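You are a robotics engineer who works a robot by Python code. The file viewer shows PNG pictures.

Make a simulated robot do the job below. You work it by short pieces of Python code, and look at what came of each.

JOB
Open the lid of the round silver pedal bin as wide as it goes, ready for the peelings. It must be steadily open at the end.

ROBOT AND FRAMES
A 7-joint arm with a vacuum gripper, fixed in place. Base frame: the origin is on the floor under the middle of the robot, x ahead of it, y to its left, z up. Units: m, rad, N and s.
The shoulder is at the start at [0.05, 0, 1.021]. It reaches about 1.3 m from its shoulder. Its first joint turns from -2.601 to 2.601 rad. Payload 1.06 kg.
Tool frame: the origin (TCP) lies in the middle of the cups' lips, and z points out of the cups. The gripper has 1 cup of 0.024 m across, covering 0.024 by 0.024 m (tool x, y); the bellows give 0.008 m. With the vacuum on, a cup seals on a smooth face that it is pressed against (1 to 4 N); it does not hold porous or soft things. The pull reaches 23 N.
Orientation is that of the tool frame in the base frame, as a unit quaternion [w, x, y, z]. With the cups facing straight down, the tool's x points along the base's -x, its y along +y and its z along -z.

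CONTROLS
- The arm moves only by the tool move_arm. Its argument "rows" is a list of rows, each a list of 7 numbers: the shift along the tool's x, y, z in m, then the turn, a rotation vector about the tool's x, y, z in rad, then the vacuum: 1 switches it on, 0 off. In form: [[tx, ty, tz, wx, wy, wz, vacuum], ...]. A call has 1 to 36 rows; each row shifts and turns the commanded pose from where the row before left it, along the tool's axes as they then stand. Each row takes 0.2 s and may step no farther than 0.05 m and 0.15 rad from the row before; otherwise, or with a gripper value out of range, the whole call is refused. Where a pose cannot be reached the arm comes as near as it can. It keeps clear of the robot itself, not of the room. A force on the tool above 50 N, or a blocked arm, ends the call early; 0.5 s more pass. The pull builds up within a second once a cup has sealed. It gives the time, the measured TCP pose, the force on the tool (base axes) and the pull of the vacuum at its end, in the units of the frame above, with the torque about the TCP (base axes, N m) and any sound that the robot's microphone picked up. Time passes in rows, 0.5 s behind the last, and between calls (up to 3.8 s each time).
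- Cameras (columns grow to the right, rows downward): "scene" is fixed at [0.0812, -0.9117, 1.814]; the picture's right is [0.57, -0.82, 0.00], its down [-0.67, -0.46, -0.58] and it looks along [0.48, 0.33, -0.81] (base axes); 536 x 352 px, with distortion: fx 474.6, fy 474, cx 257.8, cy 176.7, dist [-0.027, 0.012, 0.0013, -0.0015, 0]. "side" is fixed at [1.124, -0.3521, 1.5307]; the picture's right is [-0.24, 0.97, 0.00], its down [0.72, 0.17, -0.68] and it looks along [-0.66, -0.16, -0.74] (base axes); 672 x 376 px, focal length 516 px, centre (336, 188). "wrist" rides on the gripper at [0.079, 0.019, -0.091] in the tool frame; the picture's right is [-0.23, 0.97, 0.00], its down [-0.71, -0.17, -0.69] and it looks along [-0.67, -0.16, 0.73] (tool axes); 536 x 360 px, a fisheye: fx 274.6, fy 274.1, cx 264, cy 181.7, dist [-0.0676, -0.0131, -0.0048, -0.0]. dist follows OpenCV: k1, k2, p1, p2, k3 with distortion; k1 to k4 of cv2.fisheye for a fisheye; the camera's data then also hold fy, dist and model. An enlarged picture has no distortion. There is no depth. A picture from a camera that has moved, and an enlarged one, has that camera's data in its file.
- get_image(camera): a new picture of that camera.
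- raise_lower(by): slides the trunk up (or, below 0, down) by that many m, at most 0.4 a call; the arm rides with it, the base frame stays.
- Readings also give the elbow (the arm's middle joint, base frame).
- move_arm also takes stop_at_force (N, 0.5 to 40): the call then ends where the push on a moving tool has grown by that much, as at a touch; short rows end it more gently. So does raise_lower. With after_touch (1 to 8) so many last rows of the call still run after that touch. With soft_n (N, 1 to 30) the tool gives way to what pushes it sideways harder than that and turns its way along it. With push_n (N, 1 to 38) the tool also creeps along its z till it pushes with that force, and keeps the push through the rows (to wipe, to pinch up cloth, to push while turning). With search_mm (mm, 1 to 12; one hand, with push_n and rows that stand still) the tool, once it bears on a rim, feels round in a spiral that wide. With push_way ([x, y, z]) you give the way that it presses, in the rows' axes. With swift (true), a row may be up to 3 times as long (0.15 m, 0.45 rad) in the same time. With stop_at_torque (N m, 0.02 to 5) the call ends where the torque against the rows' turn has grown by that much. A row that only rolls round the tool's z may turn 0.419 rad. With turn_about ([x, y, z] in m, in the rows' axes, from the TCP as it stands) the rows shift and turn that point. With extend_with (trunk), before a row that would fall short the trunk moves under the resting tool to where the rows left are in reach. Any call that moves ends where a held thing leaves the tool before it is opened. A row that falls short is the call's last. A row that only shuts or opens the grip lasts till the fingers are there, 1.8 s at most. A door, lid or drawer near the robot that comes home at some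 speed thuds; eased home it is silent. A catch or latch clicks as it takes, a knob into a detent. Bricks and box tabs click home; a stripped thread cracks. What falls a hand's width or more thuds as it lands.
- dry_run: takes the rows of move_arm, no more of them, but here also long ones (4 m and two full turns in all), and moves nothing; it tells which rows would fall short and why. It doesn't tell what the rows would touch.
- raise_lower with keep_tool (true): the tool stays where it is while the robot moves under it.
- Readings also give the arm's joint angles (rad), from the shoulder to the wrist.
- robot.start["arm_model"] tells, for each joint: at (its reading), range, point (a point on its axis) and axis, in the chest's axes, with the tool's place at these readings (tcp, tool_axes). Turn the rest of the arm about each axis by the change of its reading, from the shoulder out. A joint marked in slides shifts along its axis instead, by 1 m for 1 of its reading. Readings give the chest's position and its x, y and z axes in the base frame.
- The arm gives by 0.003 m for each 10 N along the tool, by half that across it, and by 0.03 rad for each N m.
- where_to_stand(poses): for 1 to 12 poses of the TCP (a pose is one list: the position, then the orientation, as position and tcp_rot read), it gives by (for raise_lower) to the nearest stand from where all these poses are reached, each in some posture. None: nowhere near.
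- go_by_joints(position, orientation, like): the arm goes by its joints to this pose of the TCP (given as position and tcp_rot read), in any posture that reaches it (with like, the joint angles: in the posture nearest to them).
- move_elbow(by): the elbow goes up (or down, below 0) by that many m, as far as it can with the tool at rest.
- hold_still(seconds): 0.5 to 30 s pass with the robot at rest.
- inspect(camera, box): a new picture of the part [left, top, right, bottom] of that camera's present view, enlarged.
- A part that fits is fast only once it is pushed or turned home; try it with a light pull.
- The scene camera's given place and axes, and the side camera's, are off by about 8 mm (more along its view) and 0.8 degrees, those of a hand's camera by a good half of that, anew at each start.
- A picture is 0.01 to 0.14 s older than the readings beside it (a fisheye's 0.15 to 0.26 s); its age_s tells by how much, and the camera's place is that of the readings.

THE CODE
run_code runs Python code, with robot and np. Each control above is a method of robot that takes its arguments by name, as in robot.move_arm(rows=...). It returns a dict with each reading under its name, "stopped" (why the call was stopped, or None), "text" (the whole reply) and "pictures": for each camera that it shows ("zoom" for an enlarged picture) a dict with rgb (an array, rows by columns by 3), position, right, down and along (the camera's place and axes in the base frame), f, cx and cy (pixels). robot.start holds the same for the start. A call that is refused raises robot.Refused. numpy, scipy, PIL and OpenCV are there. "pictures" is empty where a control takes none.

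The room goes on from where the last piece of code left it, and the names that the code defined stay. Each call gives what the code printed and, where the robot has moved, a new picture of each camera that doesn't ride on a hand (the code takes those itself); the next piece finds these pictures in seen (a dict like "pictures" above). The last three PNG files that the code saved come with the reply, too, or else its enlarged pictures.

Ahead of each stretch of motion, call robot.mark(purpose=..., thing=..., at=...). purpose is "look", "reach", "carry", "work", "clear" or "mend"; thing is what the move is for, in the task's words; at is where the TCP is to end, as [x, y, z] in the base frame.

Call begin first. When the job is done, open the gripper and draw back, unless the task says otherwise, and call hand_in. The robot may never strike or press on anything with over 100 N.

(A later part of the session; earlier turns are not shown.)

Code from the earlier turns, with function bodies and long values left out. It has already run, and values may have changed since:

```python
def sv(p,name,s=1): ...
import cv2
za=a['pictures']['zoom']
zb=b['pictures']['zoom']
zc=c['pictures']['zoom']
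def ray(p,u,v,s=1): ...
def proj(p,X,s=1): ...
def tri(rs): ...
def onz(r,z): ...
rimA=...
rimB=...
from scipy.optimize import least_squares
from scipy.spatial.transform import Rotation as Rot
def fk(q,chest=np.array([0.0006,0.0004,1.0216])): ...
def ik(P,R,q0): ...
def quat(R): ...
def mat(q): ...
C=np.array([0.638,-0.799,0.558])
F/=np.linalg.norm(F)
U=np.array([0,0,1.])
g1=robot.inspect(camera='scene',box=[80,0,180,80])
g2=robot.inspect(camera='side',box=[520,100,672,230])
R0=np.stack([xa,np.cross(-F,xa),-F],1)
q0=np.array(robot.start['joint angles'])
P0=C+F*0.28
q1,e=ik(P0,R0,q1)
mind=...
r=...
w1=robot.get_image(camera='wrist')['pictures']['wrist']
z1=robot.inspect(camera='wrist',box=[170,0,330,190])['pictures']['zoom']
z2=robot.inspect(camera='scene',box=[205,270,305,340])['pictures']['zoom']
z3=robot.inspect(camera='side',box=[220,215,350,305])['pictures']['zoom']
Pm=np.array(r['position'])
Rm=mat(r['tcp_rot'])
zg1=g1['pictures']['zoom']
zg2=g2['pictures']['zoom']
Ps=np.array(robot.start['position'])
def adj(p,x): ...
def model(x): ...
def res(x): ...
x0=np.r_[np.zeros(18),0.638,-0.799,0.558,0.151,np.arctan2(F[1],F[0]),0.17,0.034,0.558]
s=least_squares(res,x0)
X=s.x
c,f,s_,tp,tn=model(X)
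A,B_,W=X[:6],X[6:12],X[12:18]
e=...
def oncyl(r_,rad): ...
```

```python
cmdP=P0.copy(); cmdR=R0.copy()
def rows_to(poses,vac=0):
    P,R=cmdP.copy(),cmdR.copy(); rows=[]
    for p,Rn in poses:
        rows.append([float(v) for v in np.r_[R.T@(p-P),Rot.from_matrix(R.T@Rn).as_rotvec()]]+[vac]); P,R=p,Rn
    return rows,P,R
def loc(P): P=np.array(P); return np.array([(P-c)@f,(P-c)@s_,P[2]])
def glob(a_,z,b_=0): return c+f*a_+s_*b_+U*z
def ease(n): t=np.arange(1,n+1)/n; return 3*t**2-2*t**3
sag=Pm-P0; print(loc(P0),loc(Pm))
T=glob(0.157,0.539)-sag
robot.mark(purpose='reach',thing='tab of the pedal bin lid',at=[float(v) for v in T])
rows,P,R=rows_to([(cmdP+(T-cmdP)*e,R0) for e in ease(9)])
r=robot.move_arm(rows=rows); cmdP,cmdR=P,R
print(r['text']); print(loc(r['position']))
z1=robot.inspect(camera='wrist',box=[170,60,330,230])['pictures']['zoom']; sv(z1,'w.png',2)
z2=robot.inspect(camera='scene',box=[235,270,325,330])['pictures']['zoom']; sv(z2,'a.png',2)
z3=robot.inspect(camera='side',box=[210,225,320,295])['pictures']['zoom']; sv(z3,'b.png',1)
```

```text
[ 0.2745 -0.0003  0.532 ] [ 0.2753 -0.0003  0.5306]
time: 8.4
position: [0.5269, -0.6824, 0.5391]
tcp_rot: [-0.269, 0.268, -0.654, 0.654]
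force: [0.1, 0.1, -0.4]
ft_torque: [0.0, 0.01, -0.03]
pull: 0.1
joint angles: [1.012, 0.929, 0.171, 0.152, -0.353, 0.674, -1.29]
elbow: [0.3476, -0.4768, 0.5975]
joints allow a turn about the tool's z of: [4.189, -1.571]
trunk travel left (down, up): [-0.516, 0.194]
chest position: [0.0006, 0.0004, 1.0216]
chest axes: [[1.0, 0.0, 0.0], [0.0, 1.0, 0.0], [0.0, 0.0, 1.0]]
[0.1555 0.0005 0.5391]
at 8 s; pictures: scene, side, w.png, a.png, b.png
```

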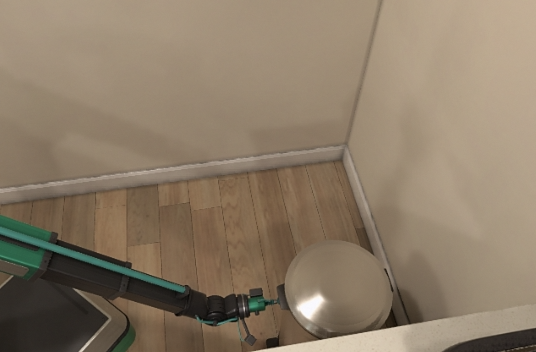

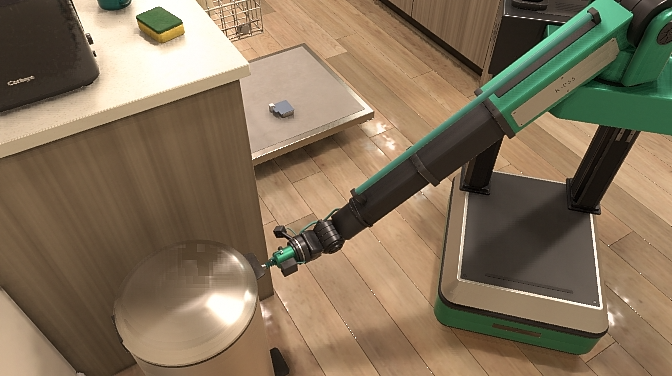

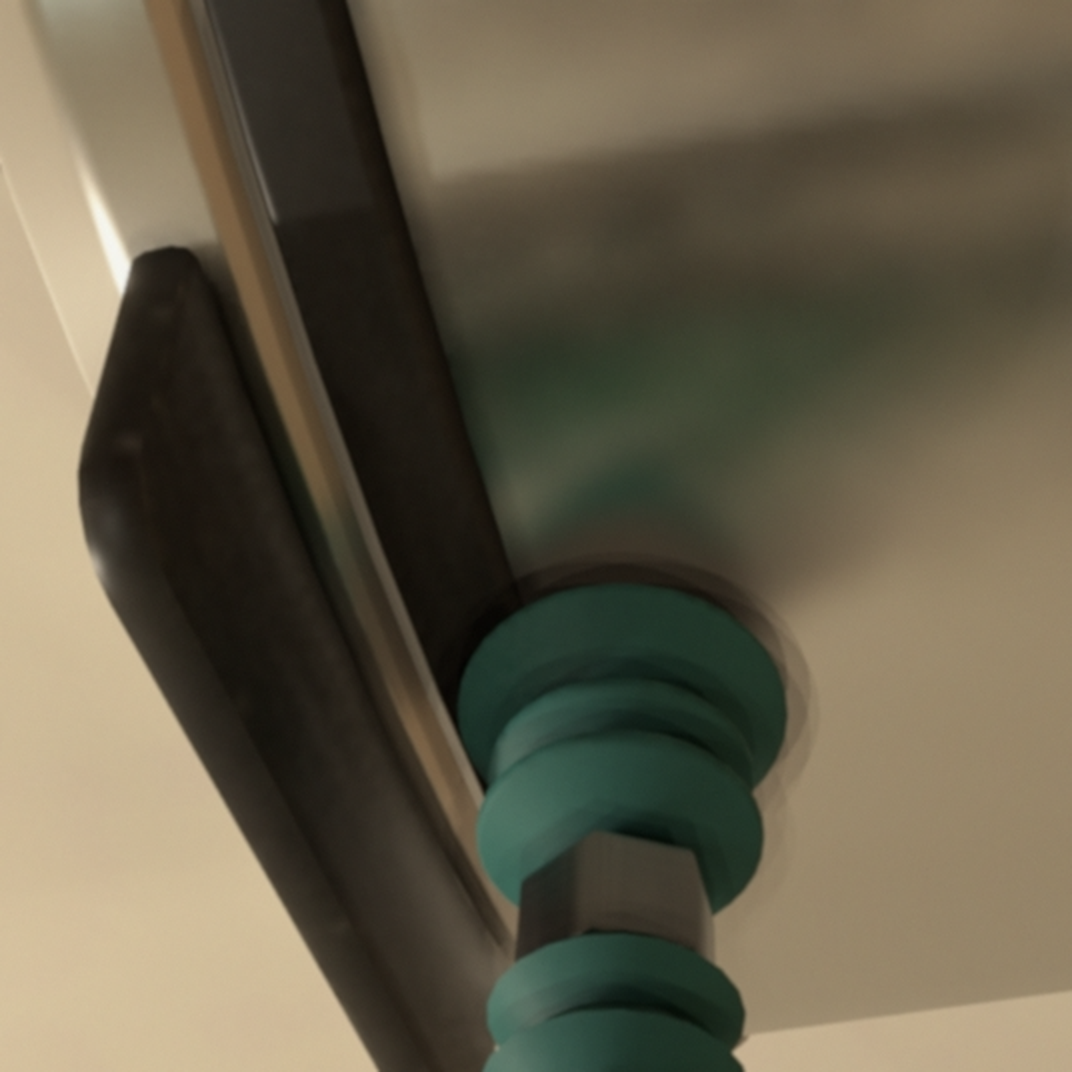

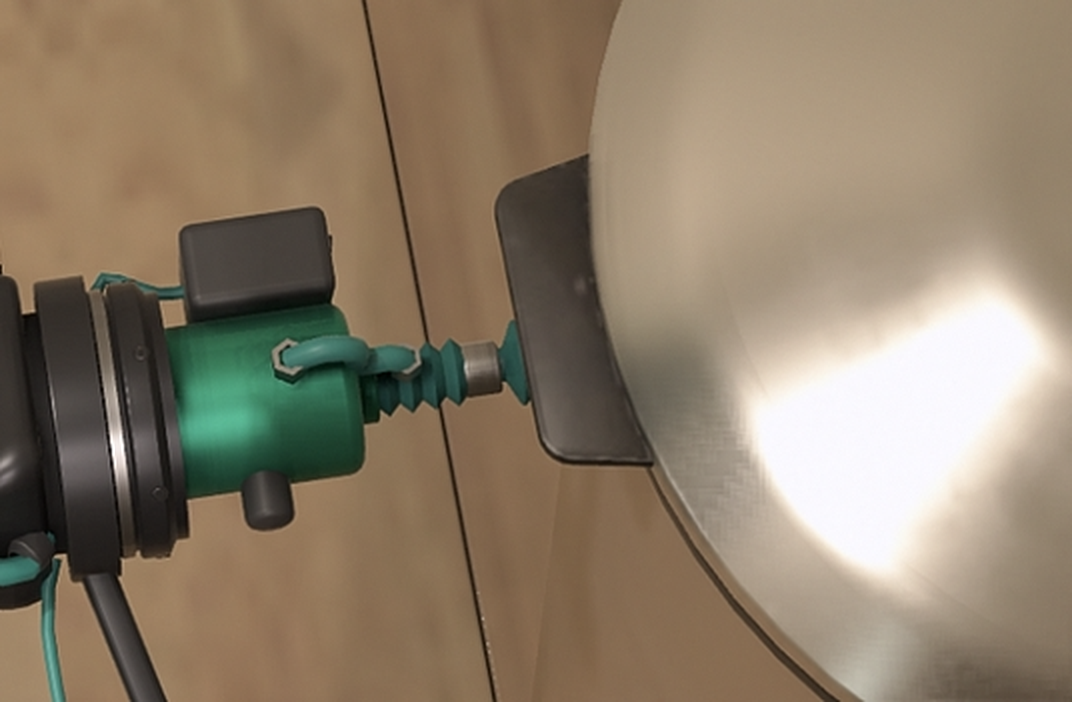

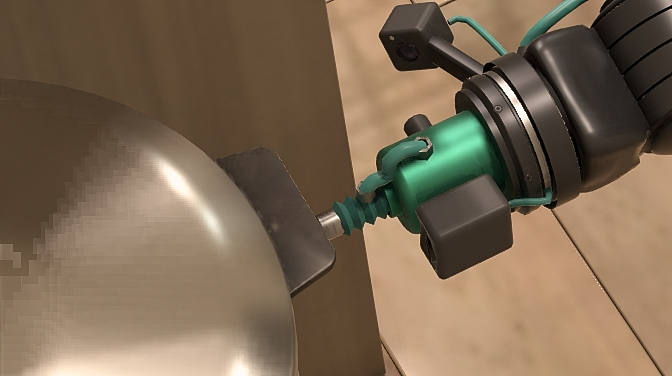

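```python
Hf,Hz=-0.150,0.555; Lr=0.3065
def arc(deg):
    t=np.radians(deg); return glob(Hf+Lr*np.cos(t),Hz+Lr*np.sin(t)-0.012)
T=arc(20)
robot.mark(purpose='work',thing='lid of the pedal bin',at=[float(v) for v in T])
rows,P,R=rows_to([(arc(d),R0) for d in np.linspace(1,20,14)])
r=robot.move_arm(rows=rows,stop_at_force=8); 
if not r['stopped']: cmdP,cmdR=P,R
print(r['text']); print(loc(r['position']),loc(T))
z1=robot.inspect(camera='wrist',box=[130,20,400,260])['pictures']['zoom']; sv(z1,'w.png',2)
z3=robot.inspect(camera='side',box=[80,170,340,376])['pictures']['zoom']; sv(z3,'b.png',2)
```

```text
time: 13.2
position: [0.5389, -0.6957, 0.6475]
tcp_rot: [-0.269, 0.268, -0.654, 0.654]
force: [0.0, 0.2, -1.3]
ft_torque: [-0.01, 0.01, 0.02]
pull: 0.0
joint angles: [1.005, 1.056, 0.148, 0.131, -0.41, 0.553, -1.215]
elbow: [0.3558, -0.4817, 0.6975]
joints allow a turn about the tool's z of: [4.189, -1.745]
trunk travel left (down, up): [-0.516, 0.194]
chest position: [0.0006, 0.0003, 1.0216]
chest axes: [[1.0, 0.0, 0.0], [0.0, 1.0, 0.0001], [0.0, -0.0001, 1.0]]
[ 0.1377 -0.0004  0.6475] [ 0.138  -0.      0.6478]
at 13 s; pictures: scene, side, w.png, b.png
```

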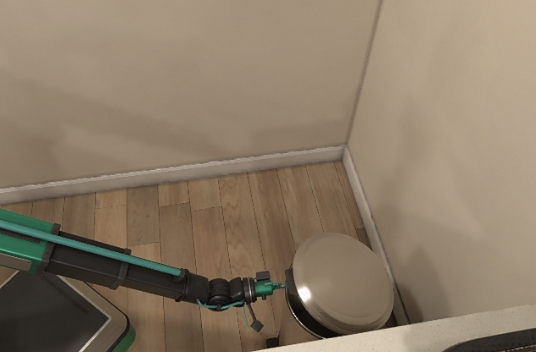

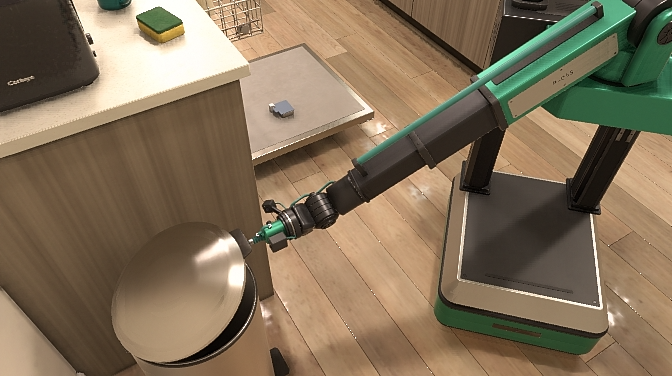

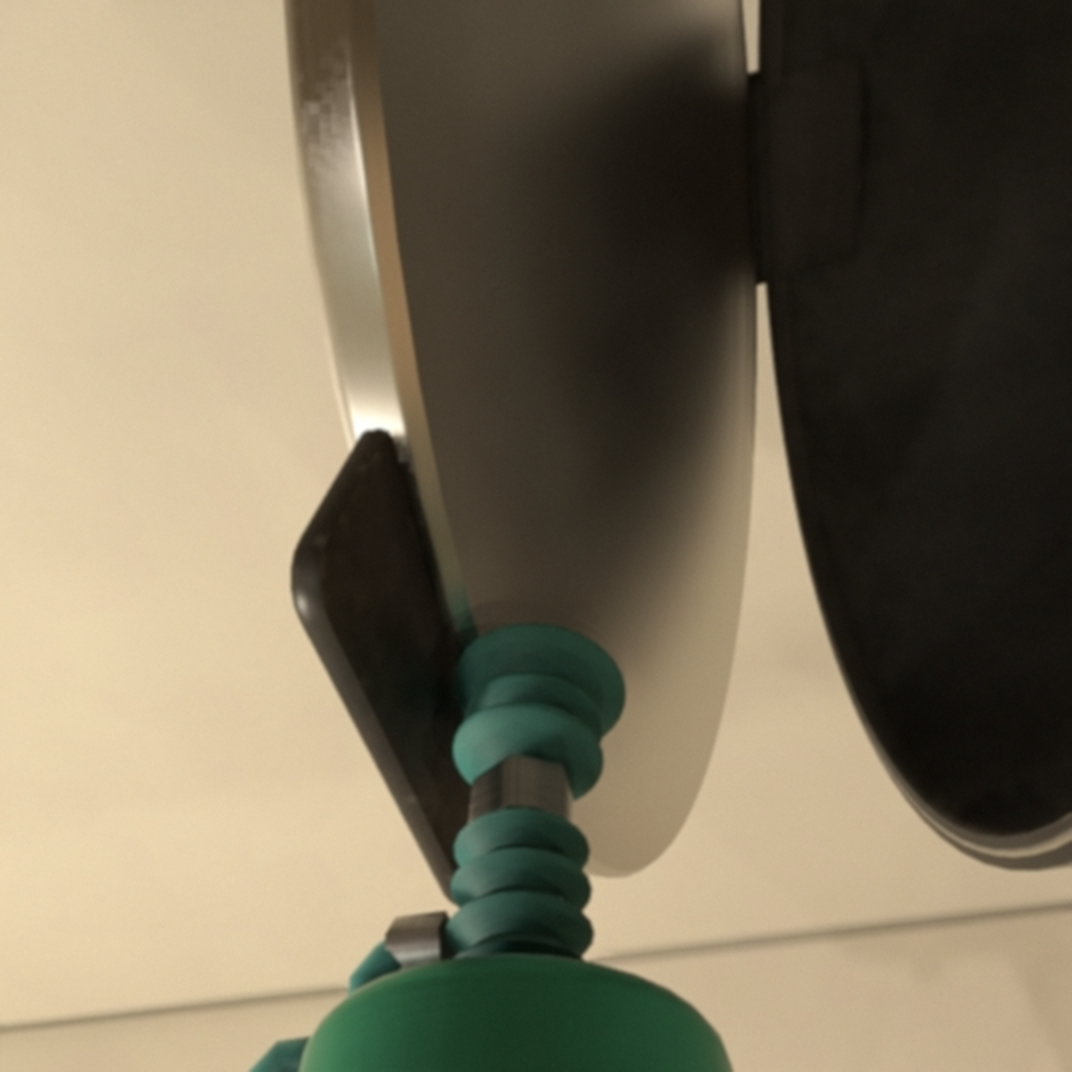

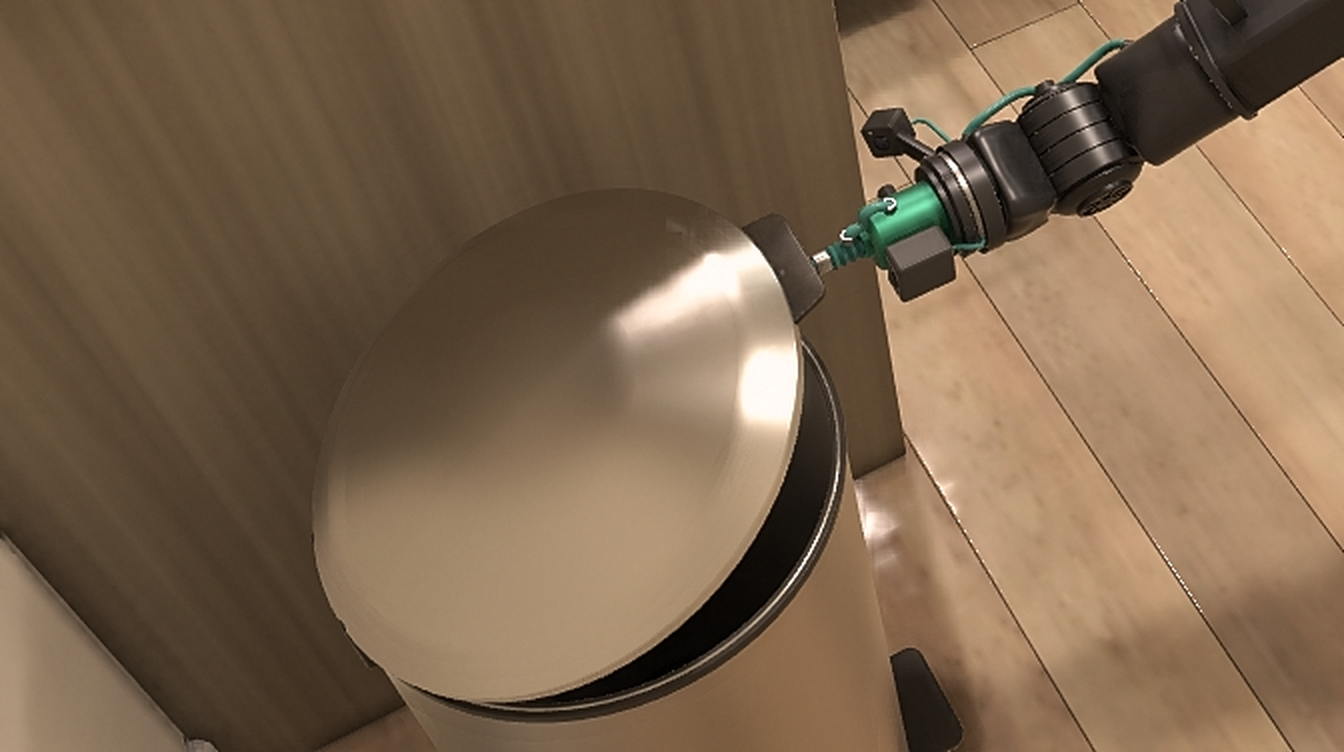

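```python
T=arc(70)
robot.mark(purpose='work',thing='lid of the pedal bin',at=[float(v) for v in T])
rows,P,R=rows_to([(arc(20+50*e),R0) for e in ease(24)])
r=robot.move_arm(rows=rows)
if not r['stopped']: cmdP,cmdR=P,R
print(r['text']); print(loc(r['position']),loc(T))
w2=robot.get_image(camera='wrist')['pictures']['wrist']; sv(w2,'w.png',2)
z3=robot.inspect(camera='side',box=[0,110,300,376])['pictures']['zoom']; sv(z3,'b.png',2)
z2=robot.inspect(camera='scene',box=[270,190,450,345])['pictures']['zoom']; sv(z2,'a.png',2)
```

```text
time: 18.2
position: [0.6691, -0.8245, 0.8293]
tcp_rot: [-0.269, 0.268, -0.654, 0.654]
force: [-0.9, 0.7, 0.2]
ft_torque: [-0.01, -0.01, -0.02]
pull: 0.1
joint angles: [0.958, 1.347, 0.199, 0.182, -0.637, 0.276, -0.949]
elbow: [0.4763, -0.6083, 0.8531]
joints allow a turn about the tool's z of: [4.014, -2.094]
trunk travel left (down, up): [-0.516, 0.194]
chest position: [0.0005, 0.0003, 1.0216]
chest axes: [[1.0, 0.0, 0.0001], [0.0, 1.0, 0.0001], [-0.0001, -0.0001, 1.0]]
[-0.0455  0.0001  0.8293] [-0.0452 -0.      0.831 ]
at 18 s; pictures: scene, side, w.png, b.png, a.png
```

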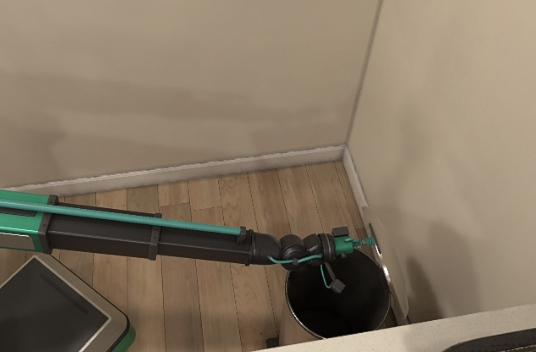

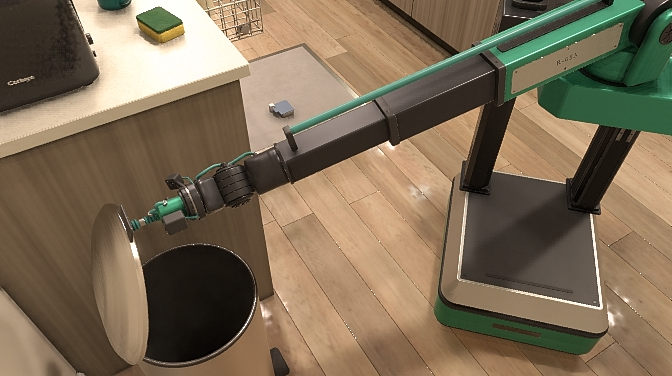

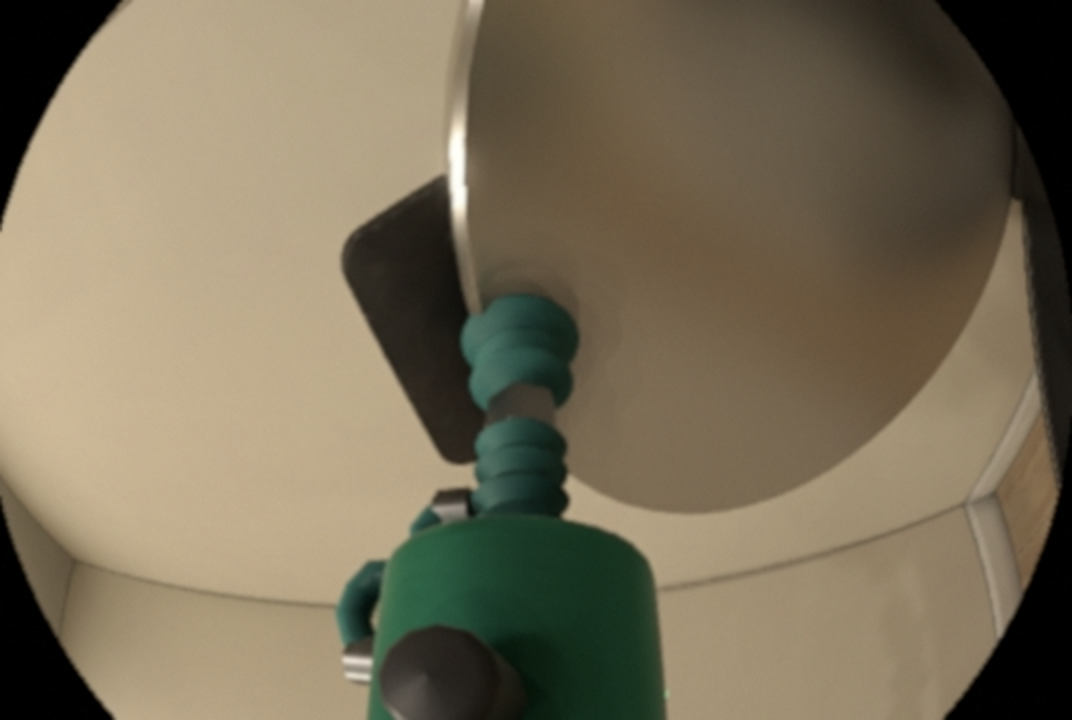

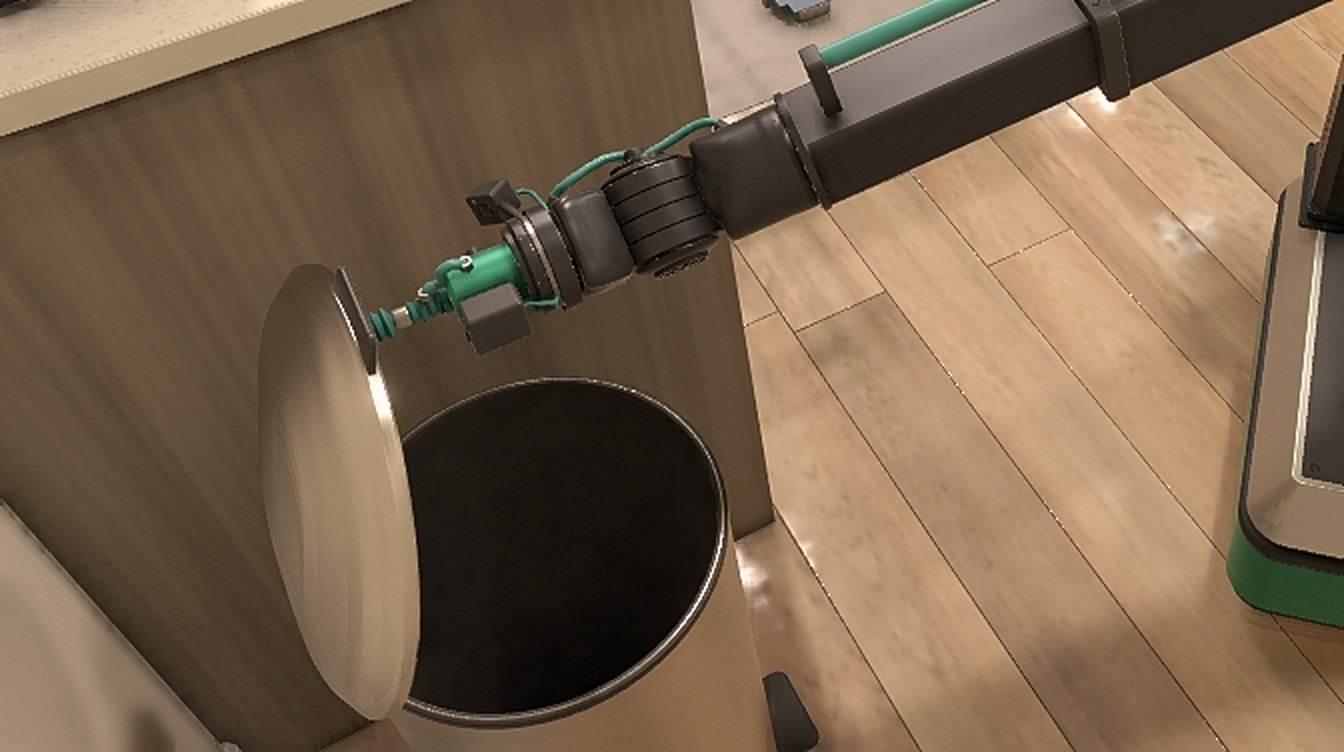

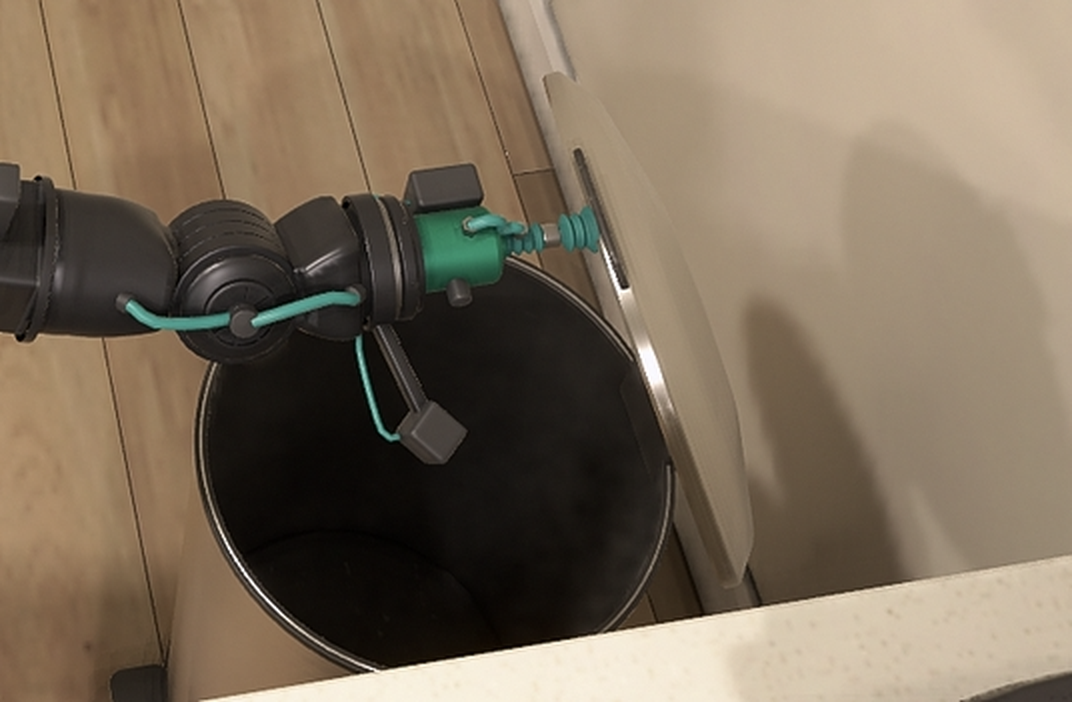

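```python
T=arc(112)
robot.mark(purpose='work',thing='lid of the pedal bin',at=[float(v) for v in arc(100)])
rows,P,R=rows_to([(arc(d),R0) for d in np.linspace(70,112,35)[1:]])
rows+= [[0,0,-0.006,0,0,0,0]]*2
r=robot.move_arm(rows=rows,stop_at_force=2,after_touch=2)
print(r['text']); l=loc(r['position']); print(l,np.degrees(np.arctan2(l[2]+0.012-Hz,l[0]-Hf)))
w3=robot.get_image(camera='wrist')['pictures']['wrist']; sv(w3,'w.png',2)
z3=robot.inspect(camera='side',box=[0,110,300,376])['pictures']['zoom']; sv(z3,'b.png',2)
z2=robot.inspect(camera='scene',box=[280,180,480,345])['pictures']['zoom']; sv(z2,'a.png',2)
```

```text
time: 25.0
position: [0.7499, -0.9033, 0.8496]
tcp_rot: [-0.269, 0.268, -0.654, 0.654]
force: [-0.6, 0.1, -1.1]
ft_torque: [0.01, -0.03, -0.02]
pull: 0.0
joint angles: [0.935, 1.391, 0.251, 0.236, -0.67, 0.229, -0.911]
elbow: [0.5566, -0.6827, 0.8652]
joints allow a turn about the tool's z of: [3.84, -2.094]
a touch in row 21; it went on from row 35
trunk travel left (down, up): [-0.516, 0.194]
chest position: [0.0006, 0.0003, 1.0216]
chest axes: [[1.0, 0.0, 0.0], [0.0, 1.0, 0.0001], [0.0, -0.0001, 1.0]]
[-0.1583  0.0013  0.8496] 91.55956080273974
at 25 s; pictures: scene, side, w.png, b.png, a.png
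```

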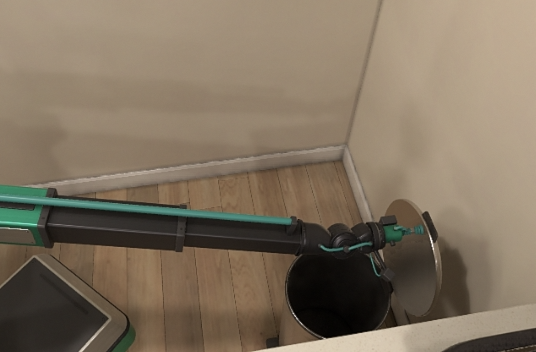

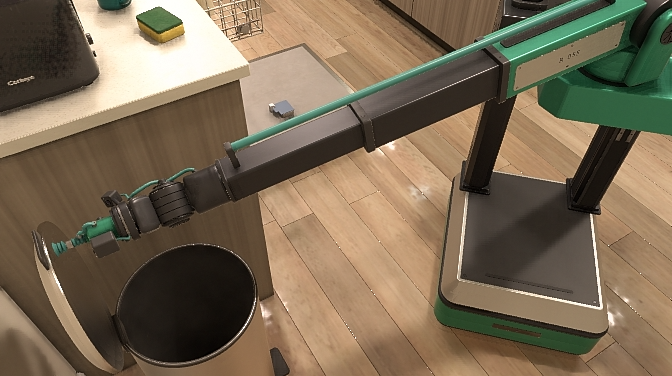

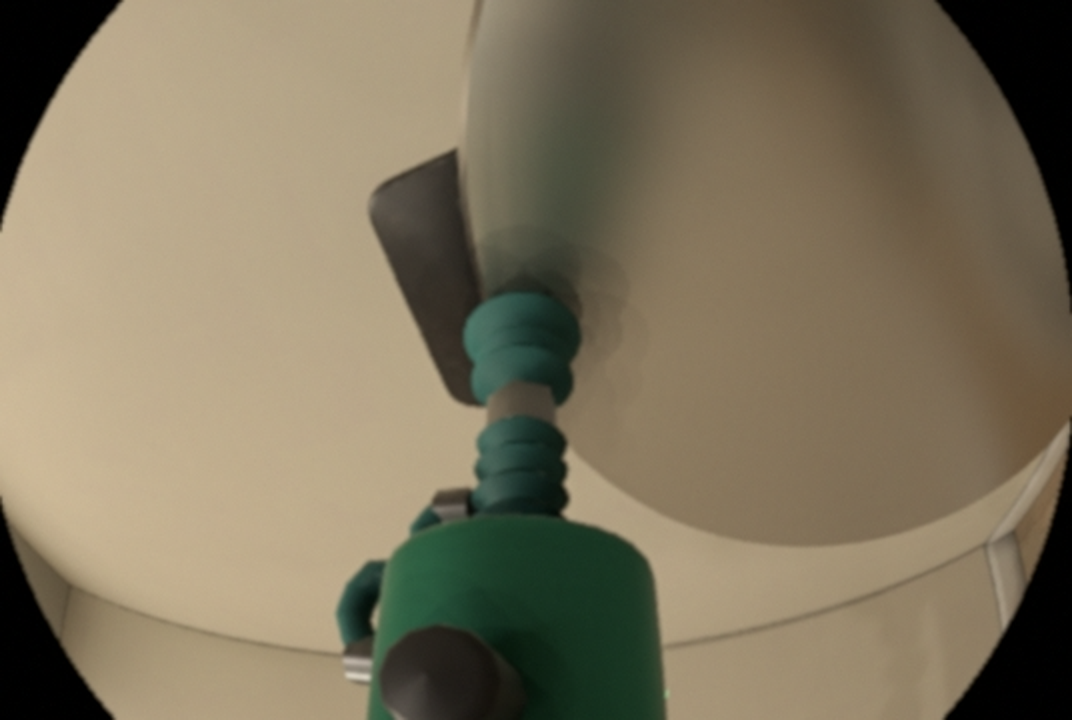

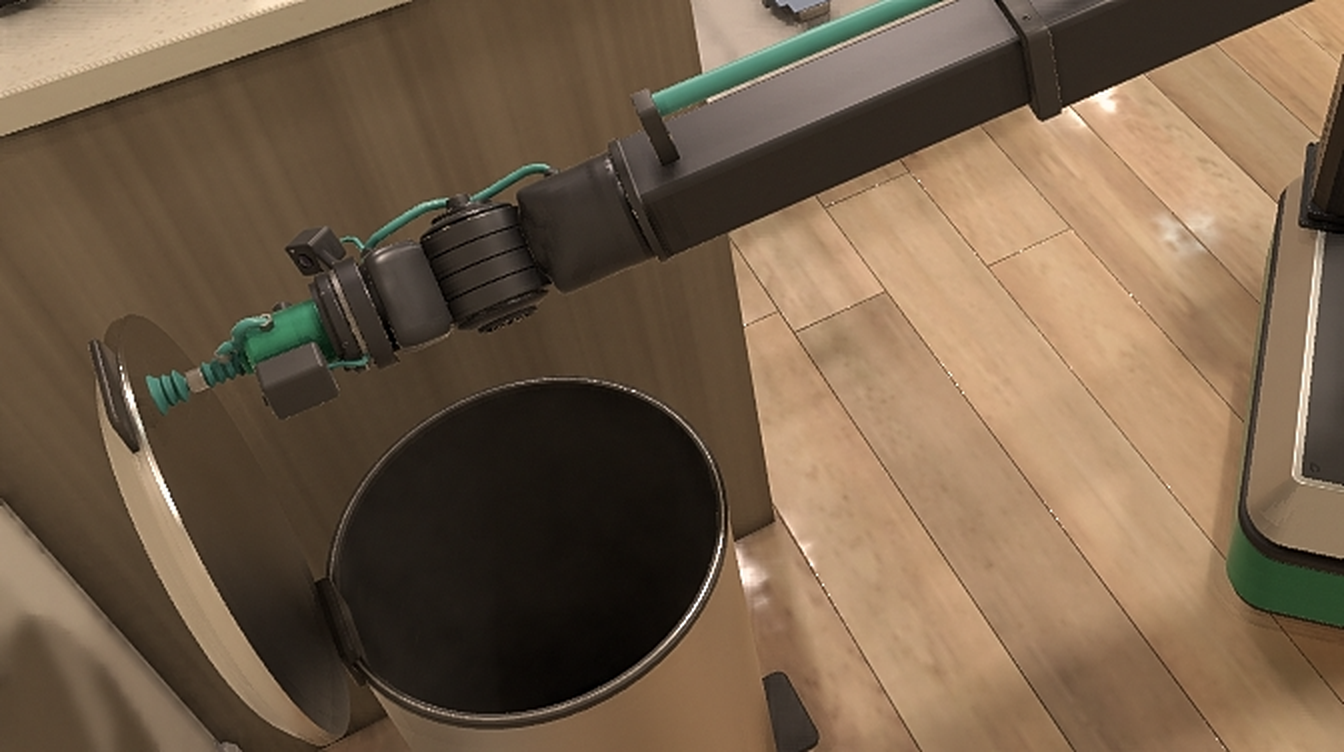

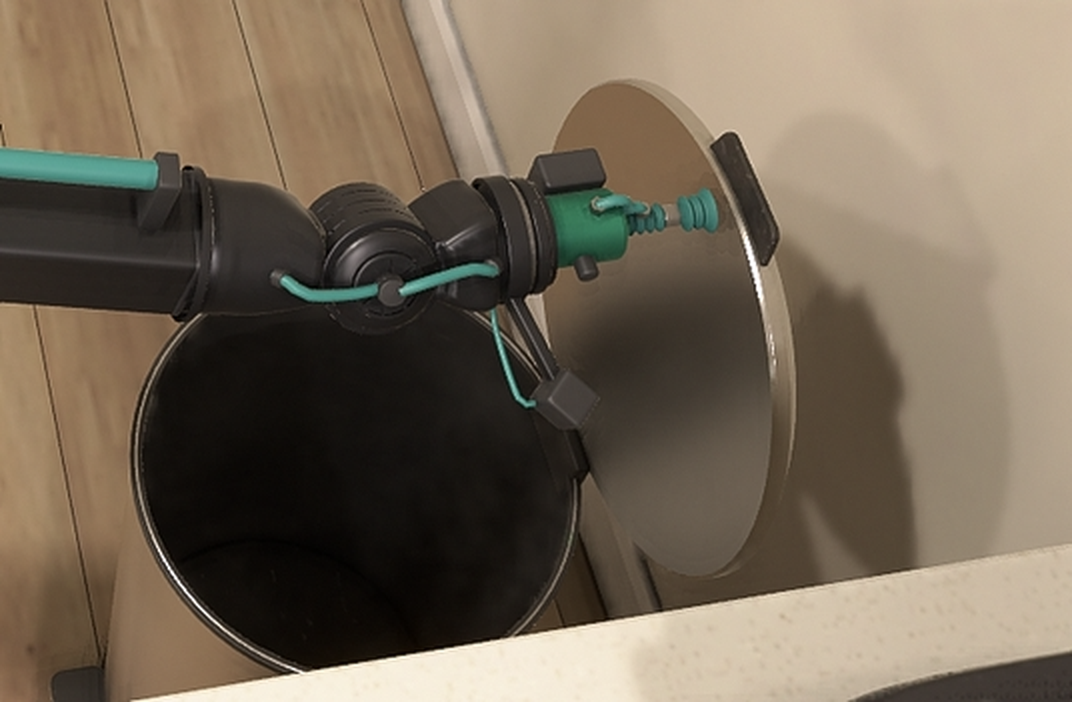

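```python
zz2=robot.inspect(camera='scene',box=[385,195,475,255])['pictures']['zoom']; sv(zz2,'a.png',2)
zz3=robot.inspect(camera='side',box=[5,208,117,272])['pictures']['zoom']; sv(zz3,'b.png',2)
zz1=robot.inspect(camera='wrist',box=[165,50,335,220])['pictures']['zoom']; sv(zz1,'w.png',2)
Pn=np.array(r['position'])
print(proj(adj(zz2,A),Pn,2),proj(adj(zz3,B_),Pn,2),proj(adj(zz1,W),Pn,2))
```

```text
[[421.4305 386.5624]] [[620.8191 491.4772]] [[608.0528 774.878 ]]
at 25 s; pictures: a.png, b.png, w.png
```

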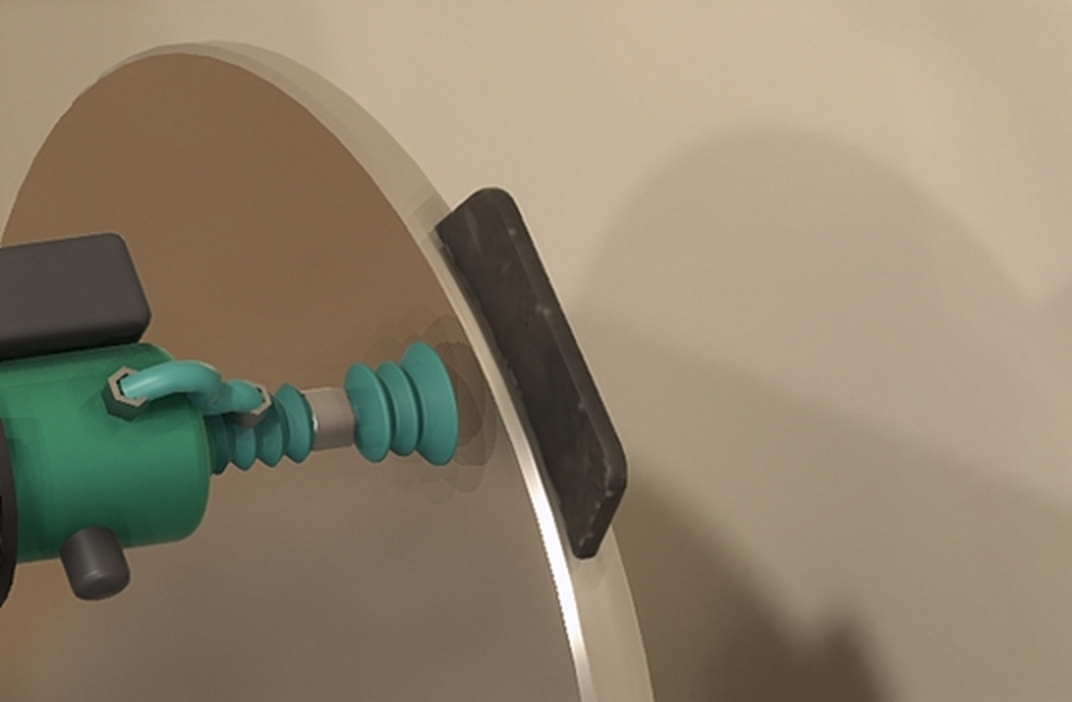

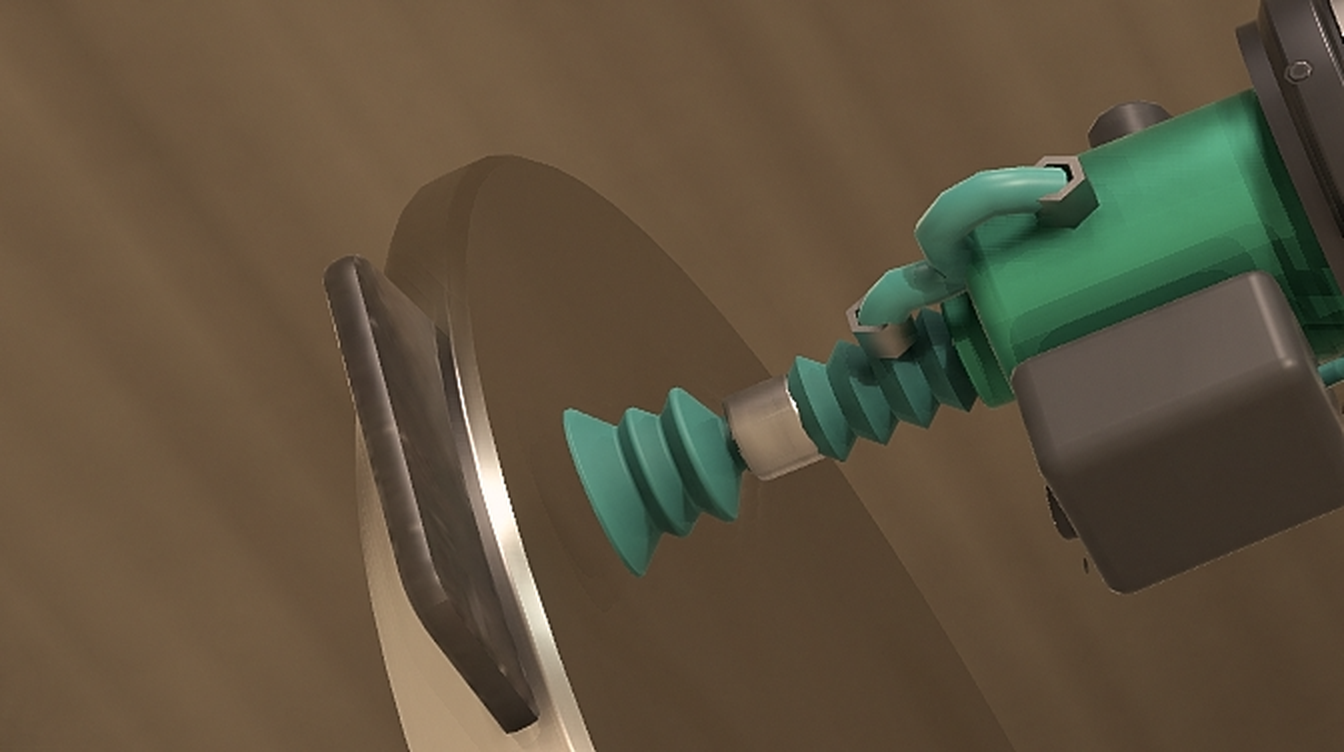

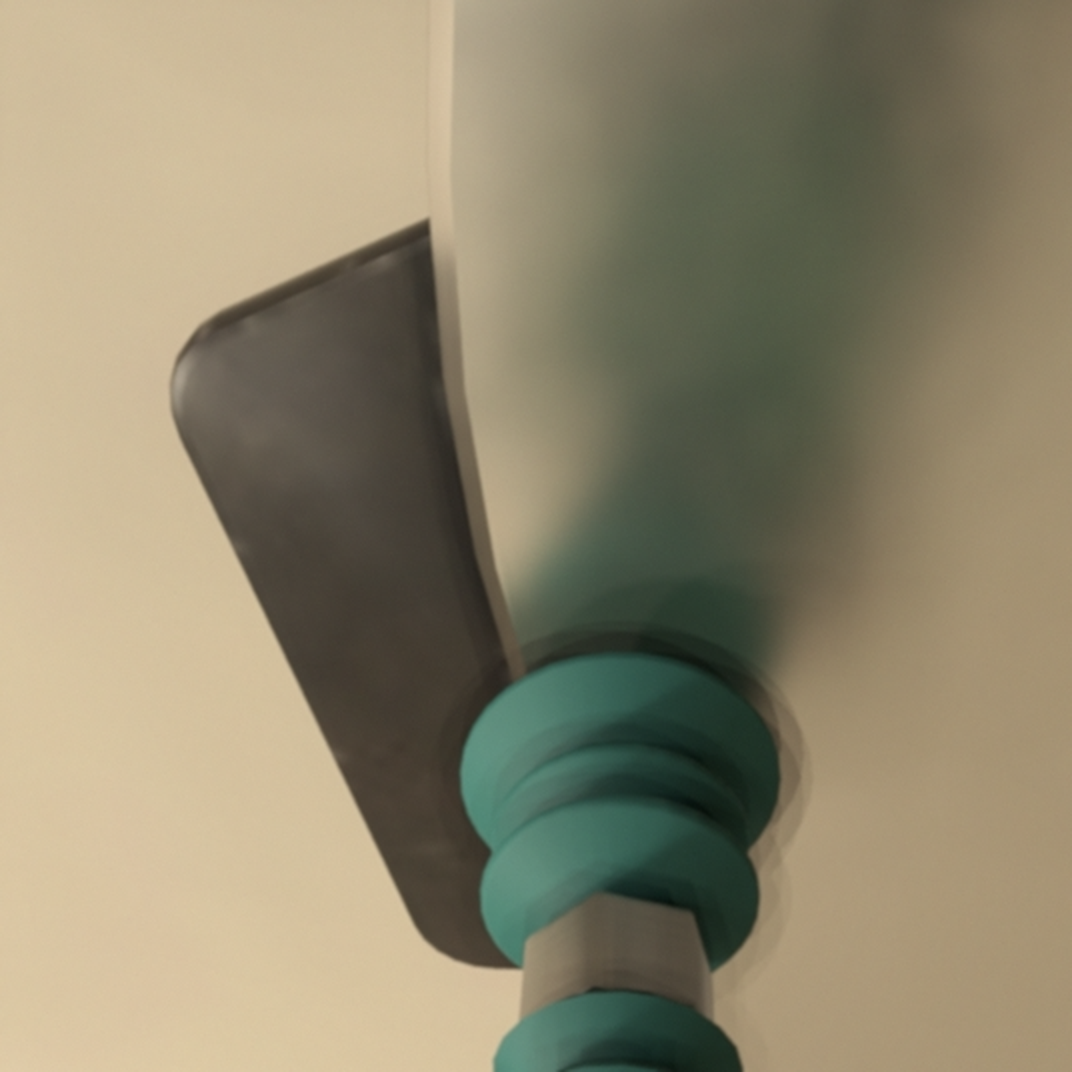

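```python
cup,e=tri([ray(adj(zz2,A),432,404,2),ray(adj(zz3,B_),603,492,2)]); print('cup',loc(cup),e,loc(Pn))
tP,e1=tri([ray(adj(zz2,A),505,185,2),ray(adj(zz3,B_),408,615,2)]); tN,e2=tri([ray(adj(zz2,A),632,470,2),ray(adj(zz3,B_),320,255,2)])
print(loc(tP),e1,loc(tN),e2)
m=loc((tP+tN)/2-cup+Pn); print('tab top edge',m)
th=np.degrees(np.arctan2(m[2]-Hz,m[0]-Hf)-np.arctan2(0.5632-Hz,0.170-Hf)); print('angle',th,'radius',np.hypot(m[2]-Hz,m[0]-Hf))
under=m[0]+0.009+(m[2]-Pn[2])*np.tan(np.radians(th-90)); print('underside at cup height',under,'gap',loc(Pn)[0]-under)
# bin body unchanged?
print(proj(adj(z3,B_),[c+0.151*(f*np.cos(t)+s_*np.sin(t))+U*0.553 for t in np.radians([0,90,180,270])],2))
```

```text
cup [-0.1605 -0.0017  0.8474] [0.0004, 0.0004] [-0.1583  0.0013  0.8496]
[-0.181   0.0308  0.8737] [0.0007, 0.0007] [-0.1798 -0.0359  0.8755] [0.0005, 0.0005]
tab top edge [-0.1783  0.0005  0.8768]
angle 93.55056185315907 radius 0.3230549120469213
underside at cup height -0.16757095121376941 gap 0.009223399770355745
[[712.8624 449.2681]
 [608.2466 698.8493]
 [331.8473 631.2468]
 [466.0252 396.5138]]
at 25 s; pictures: none, as the robot has not moved
```

```python
h=robot.hold_still(seconds=3); print(h['text'])
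yy2=robot.inspect(camera='scene',box=[385,195,475,255])['pictures']['zoom']
yy3=robot.inspect(camera='side',box=[5,208,117,272])['pictures']['zoom']
def shift(p,q,box):
    l,t,r_,b_=box; g=lambda z: cv2.cvtColor(z['rgb'],cv2.COLOR_RGB2GRAY)[t:b_,l:r_].astype(np.float32)
    return cv2.phaseCorrelate(g(p),g(q),cv2.createHanningWindow((r_-l,b_-t),cv2.CV_32F))
print('tab shift px',shift(zz2,yy2,(215,70,340,300)),shift(zz3,yy3,(140,110,280,370)))
sv(yy2,'a.png',2)
```

```text
time: 28.0
position: [0.7498, -0.9033, 0.8497]
tcp_rot: [-0.269, 0.268, -0.654, 0.654]
force: [0.6, 0.6, 0.0]
mean force: [0.02, 0.0, -0.04]
ft_torque: [0.01, -0.04, 0.0]
pull: 0.1
joint angles: [0.935, 1.391, 0.251, 0.236, -0.67, 0.229, -0.911]
elbow: [0.5566, -0.6827, 0.8652]
trunk travel left (down, up): [-0.516, 0.194]
chest position: [0.0006, 0.0003, 1.0216]
chest axes: [[1.0, 0.0, 0.0], [0.0, 1.0, 0.0001], [0.0, -0.0001, 1.0]]
tab shift px ((0.47860438912761794, 0.028235970544756128), 0.9320596616109212) ((0.020557100791336325, 0.0281343311778528), 0.9718310026474941)
at 28 s; pictures: scene, side, a.png
```

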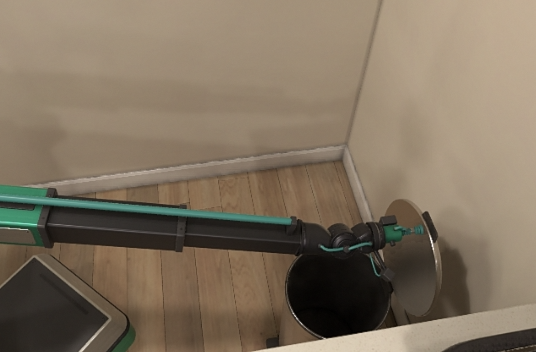

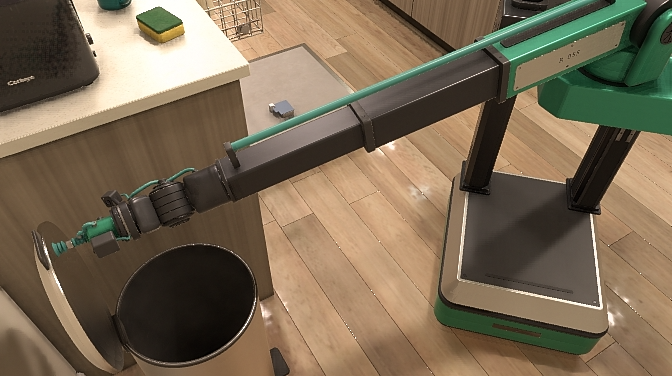

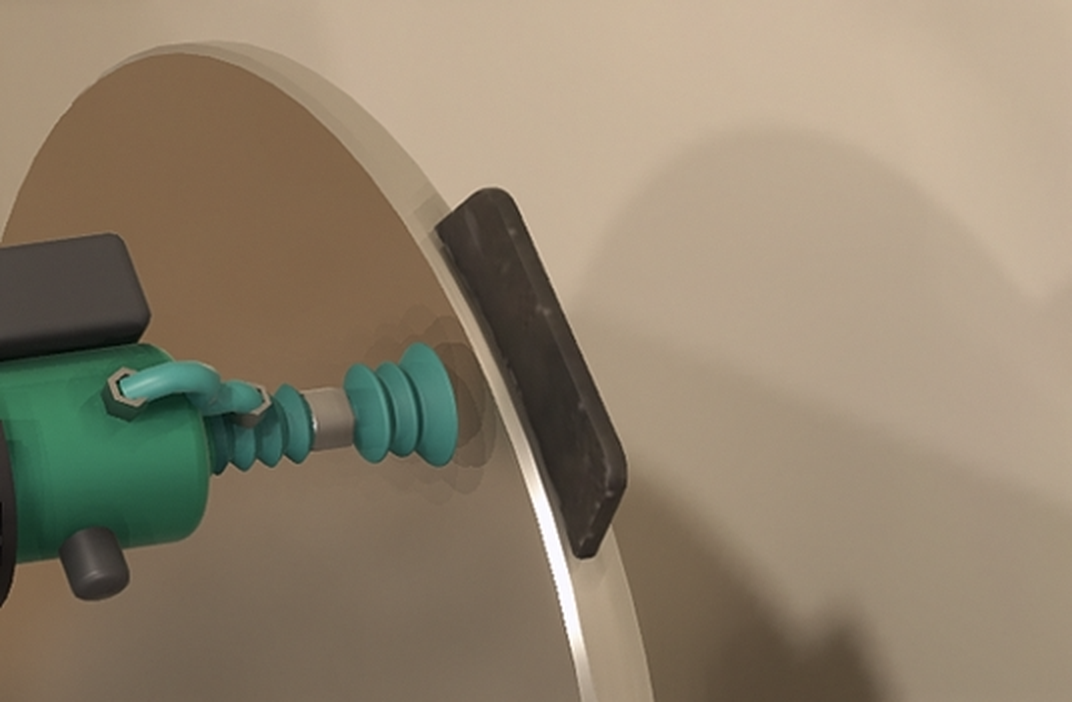

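```python
eA=[(100,78),(150,54),(200,55),(260,80),(320,125),(380,190),(435,270),(480,360),(520,460),(555,570),(580,690),(40,150)]
eB=[(510,157),(560,172),(620,213),(690,285),(750,355),(850,490),(950,640),(1010,750),(480,178),(470,250),(480,360),(505,470),(545,600),(590,740)]
def cupfix(p,uv):
    o,d=ray(p,*uv,2); q=dict(p); q['position']=p['position']+(Pn-(o+d*((Pn-o)@d))); return q
pa=cupfix(adj(zz2,A),(432,404)); pb=cupfix(adj(zz3,B_),(603,492))
def rr(x):
    t=np.radians(x[3]); n=f*np.sin(t)-U*np.cos(t); cc=glob(x[0],x[2],x[1]); out=[]
    for p,pts in((pa,eA),(pb,eB)):
        for uv in pts:
            o,d=ray(p,*uv,2); Xp=o+d*((cc-o)@n)/(d@n); out.append((np.linalg.norm(Xp-cc)-x[4])*abs(d@n))
    return np.array(out)
s2=least_squares(rr,[-0.16,0,0.71,94,0.149]); x=s2.x; print(x,(s2.fun*1000).round(1))
t=np.radians(x[3]); n=f*np.sin(t)-U*np.cos(t); print('gap',(Pn-glob(x[0],x[2],x[1]))@n)
```

```text
[-0.157   0.0013  0.7107 94.1852  0.147 ] [ 0.1  0.3  0.1 -0.2 -0.3 -0.1  0.2  0.1  0.   0.2 -0.3 -0.2  0.2  0.1
  0.1 -0.1 -0.1 -0.   0.4 -0.2  0.2 -0.1 -0.2 -0.2 -0.2  0.5]
gap 0.008816222499329361
at 28 s; pictures: none, as the robot has not moved
```

```python
cmdP=np.array(h['position']); cmdR=R0
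T=glob(0.22,0.87)
robot.mark(purpose='clear',thing='lid of the pedal bin',at=[float(v) for v in T])
rows,P,R=rows_to([(cmdP+(T-cmdP)*e,R0) for e in ease(14)])
r=robot.move_arm(rows=rows); print(r['text']); print(loc(r['position']))
yy2=robot.inspect(camera='scene',box=[385,195,475,255])['pictures']['zoom']
yy3=robot.inspect(camera='side',box=[5,208,117,272])['pictures']['zoom']
print('tab shift px',shift(zz2,yy2,(236,70,336,298)),shift(zz3,yy3,(140,110,268,366)))
sv(robot.inspect(camera='side',box=[0,170,320,376])['pictures']['zoom'],'b.png',2)
sv(robot.inspect(camera='scene',box=[250,180,480,352])['pictures']['zoom'],'a.png',2)
```

```text
time: 31.2
position: [0.48, -0.6384, 0.8687]
tcp_rot: [-0.269, 0.268, -0.654, 0.654]
force: [-0.1, 0.0, -0.5]
ft_torque: [-0.03, 0.02, -0.02]
pull: 0.1
joint angles: [1.038, 1.312, 0.068, 0.052, -0.771, 0.353, -0.829]
elbow: [0.2949, -0.4172, 0.895]
joints allow a turn about the tool's z of: [3.84, -2.094]
trunk travel left (down, up): [-0.516, 0.194]
chest position: [0.0005, 0.0003, 1.0216]
chest axes: [[1.0, 0.0, 0.0001], [0.0, 1.0, 0.0001], [-0.0001, -0.0001, 1.0]]
[ 0.2198 -0.0014  0.8687]
tab shift px ((-0.032298667544353066, 0.017133741994442175), 0.8840903970400492) ((-0.044511372678698535, -0.0007834800854027435), 0.9905316071817651)
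at 31 s; pictures: scene, side, b.png, a.png
```

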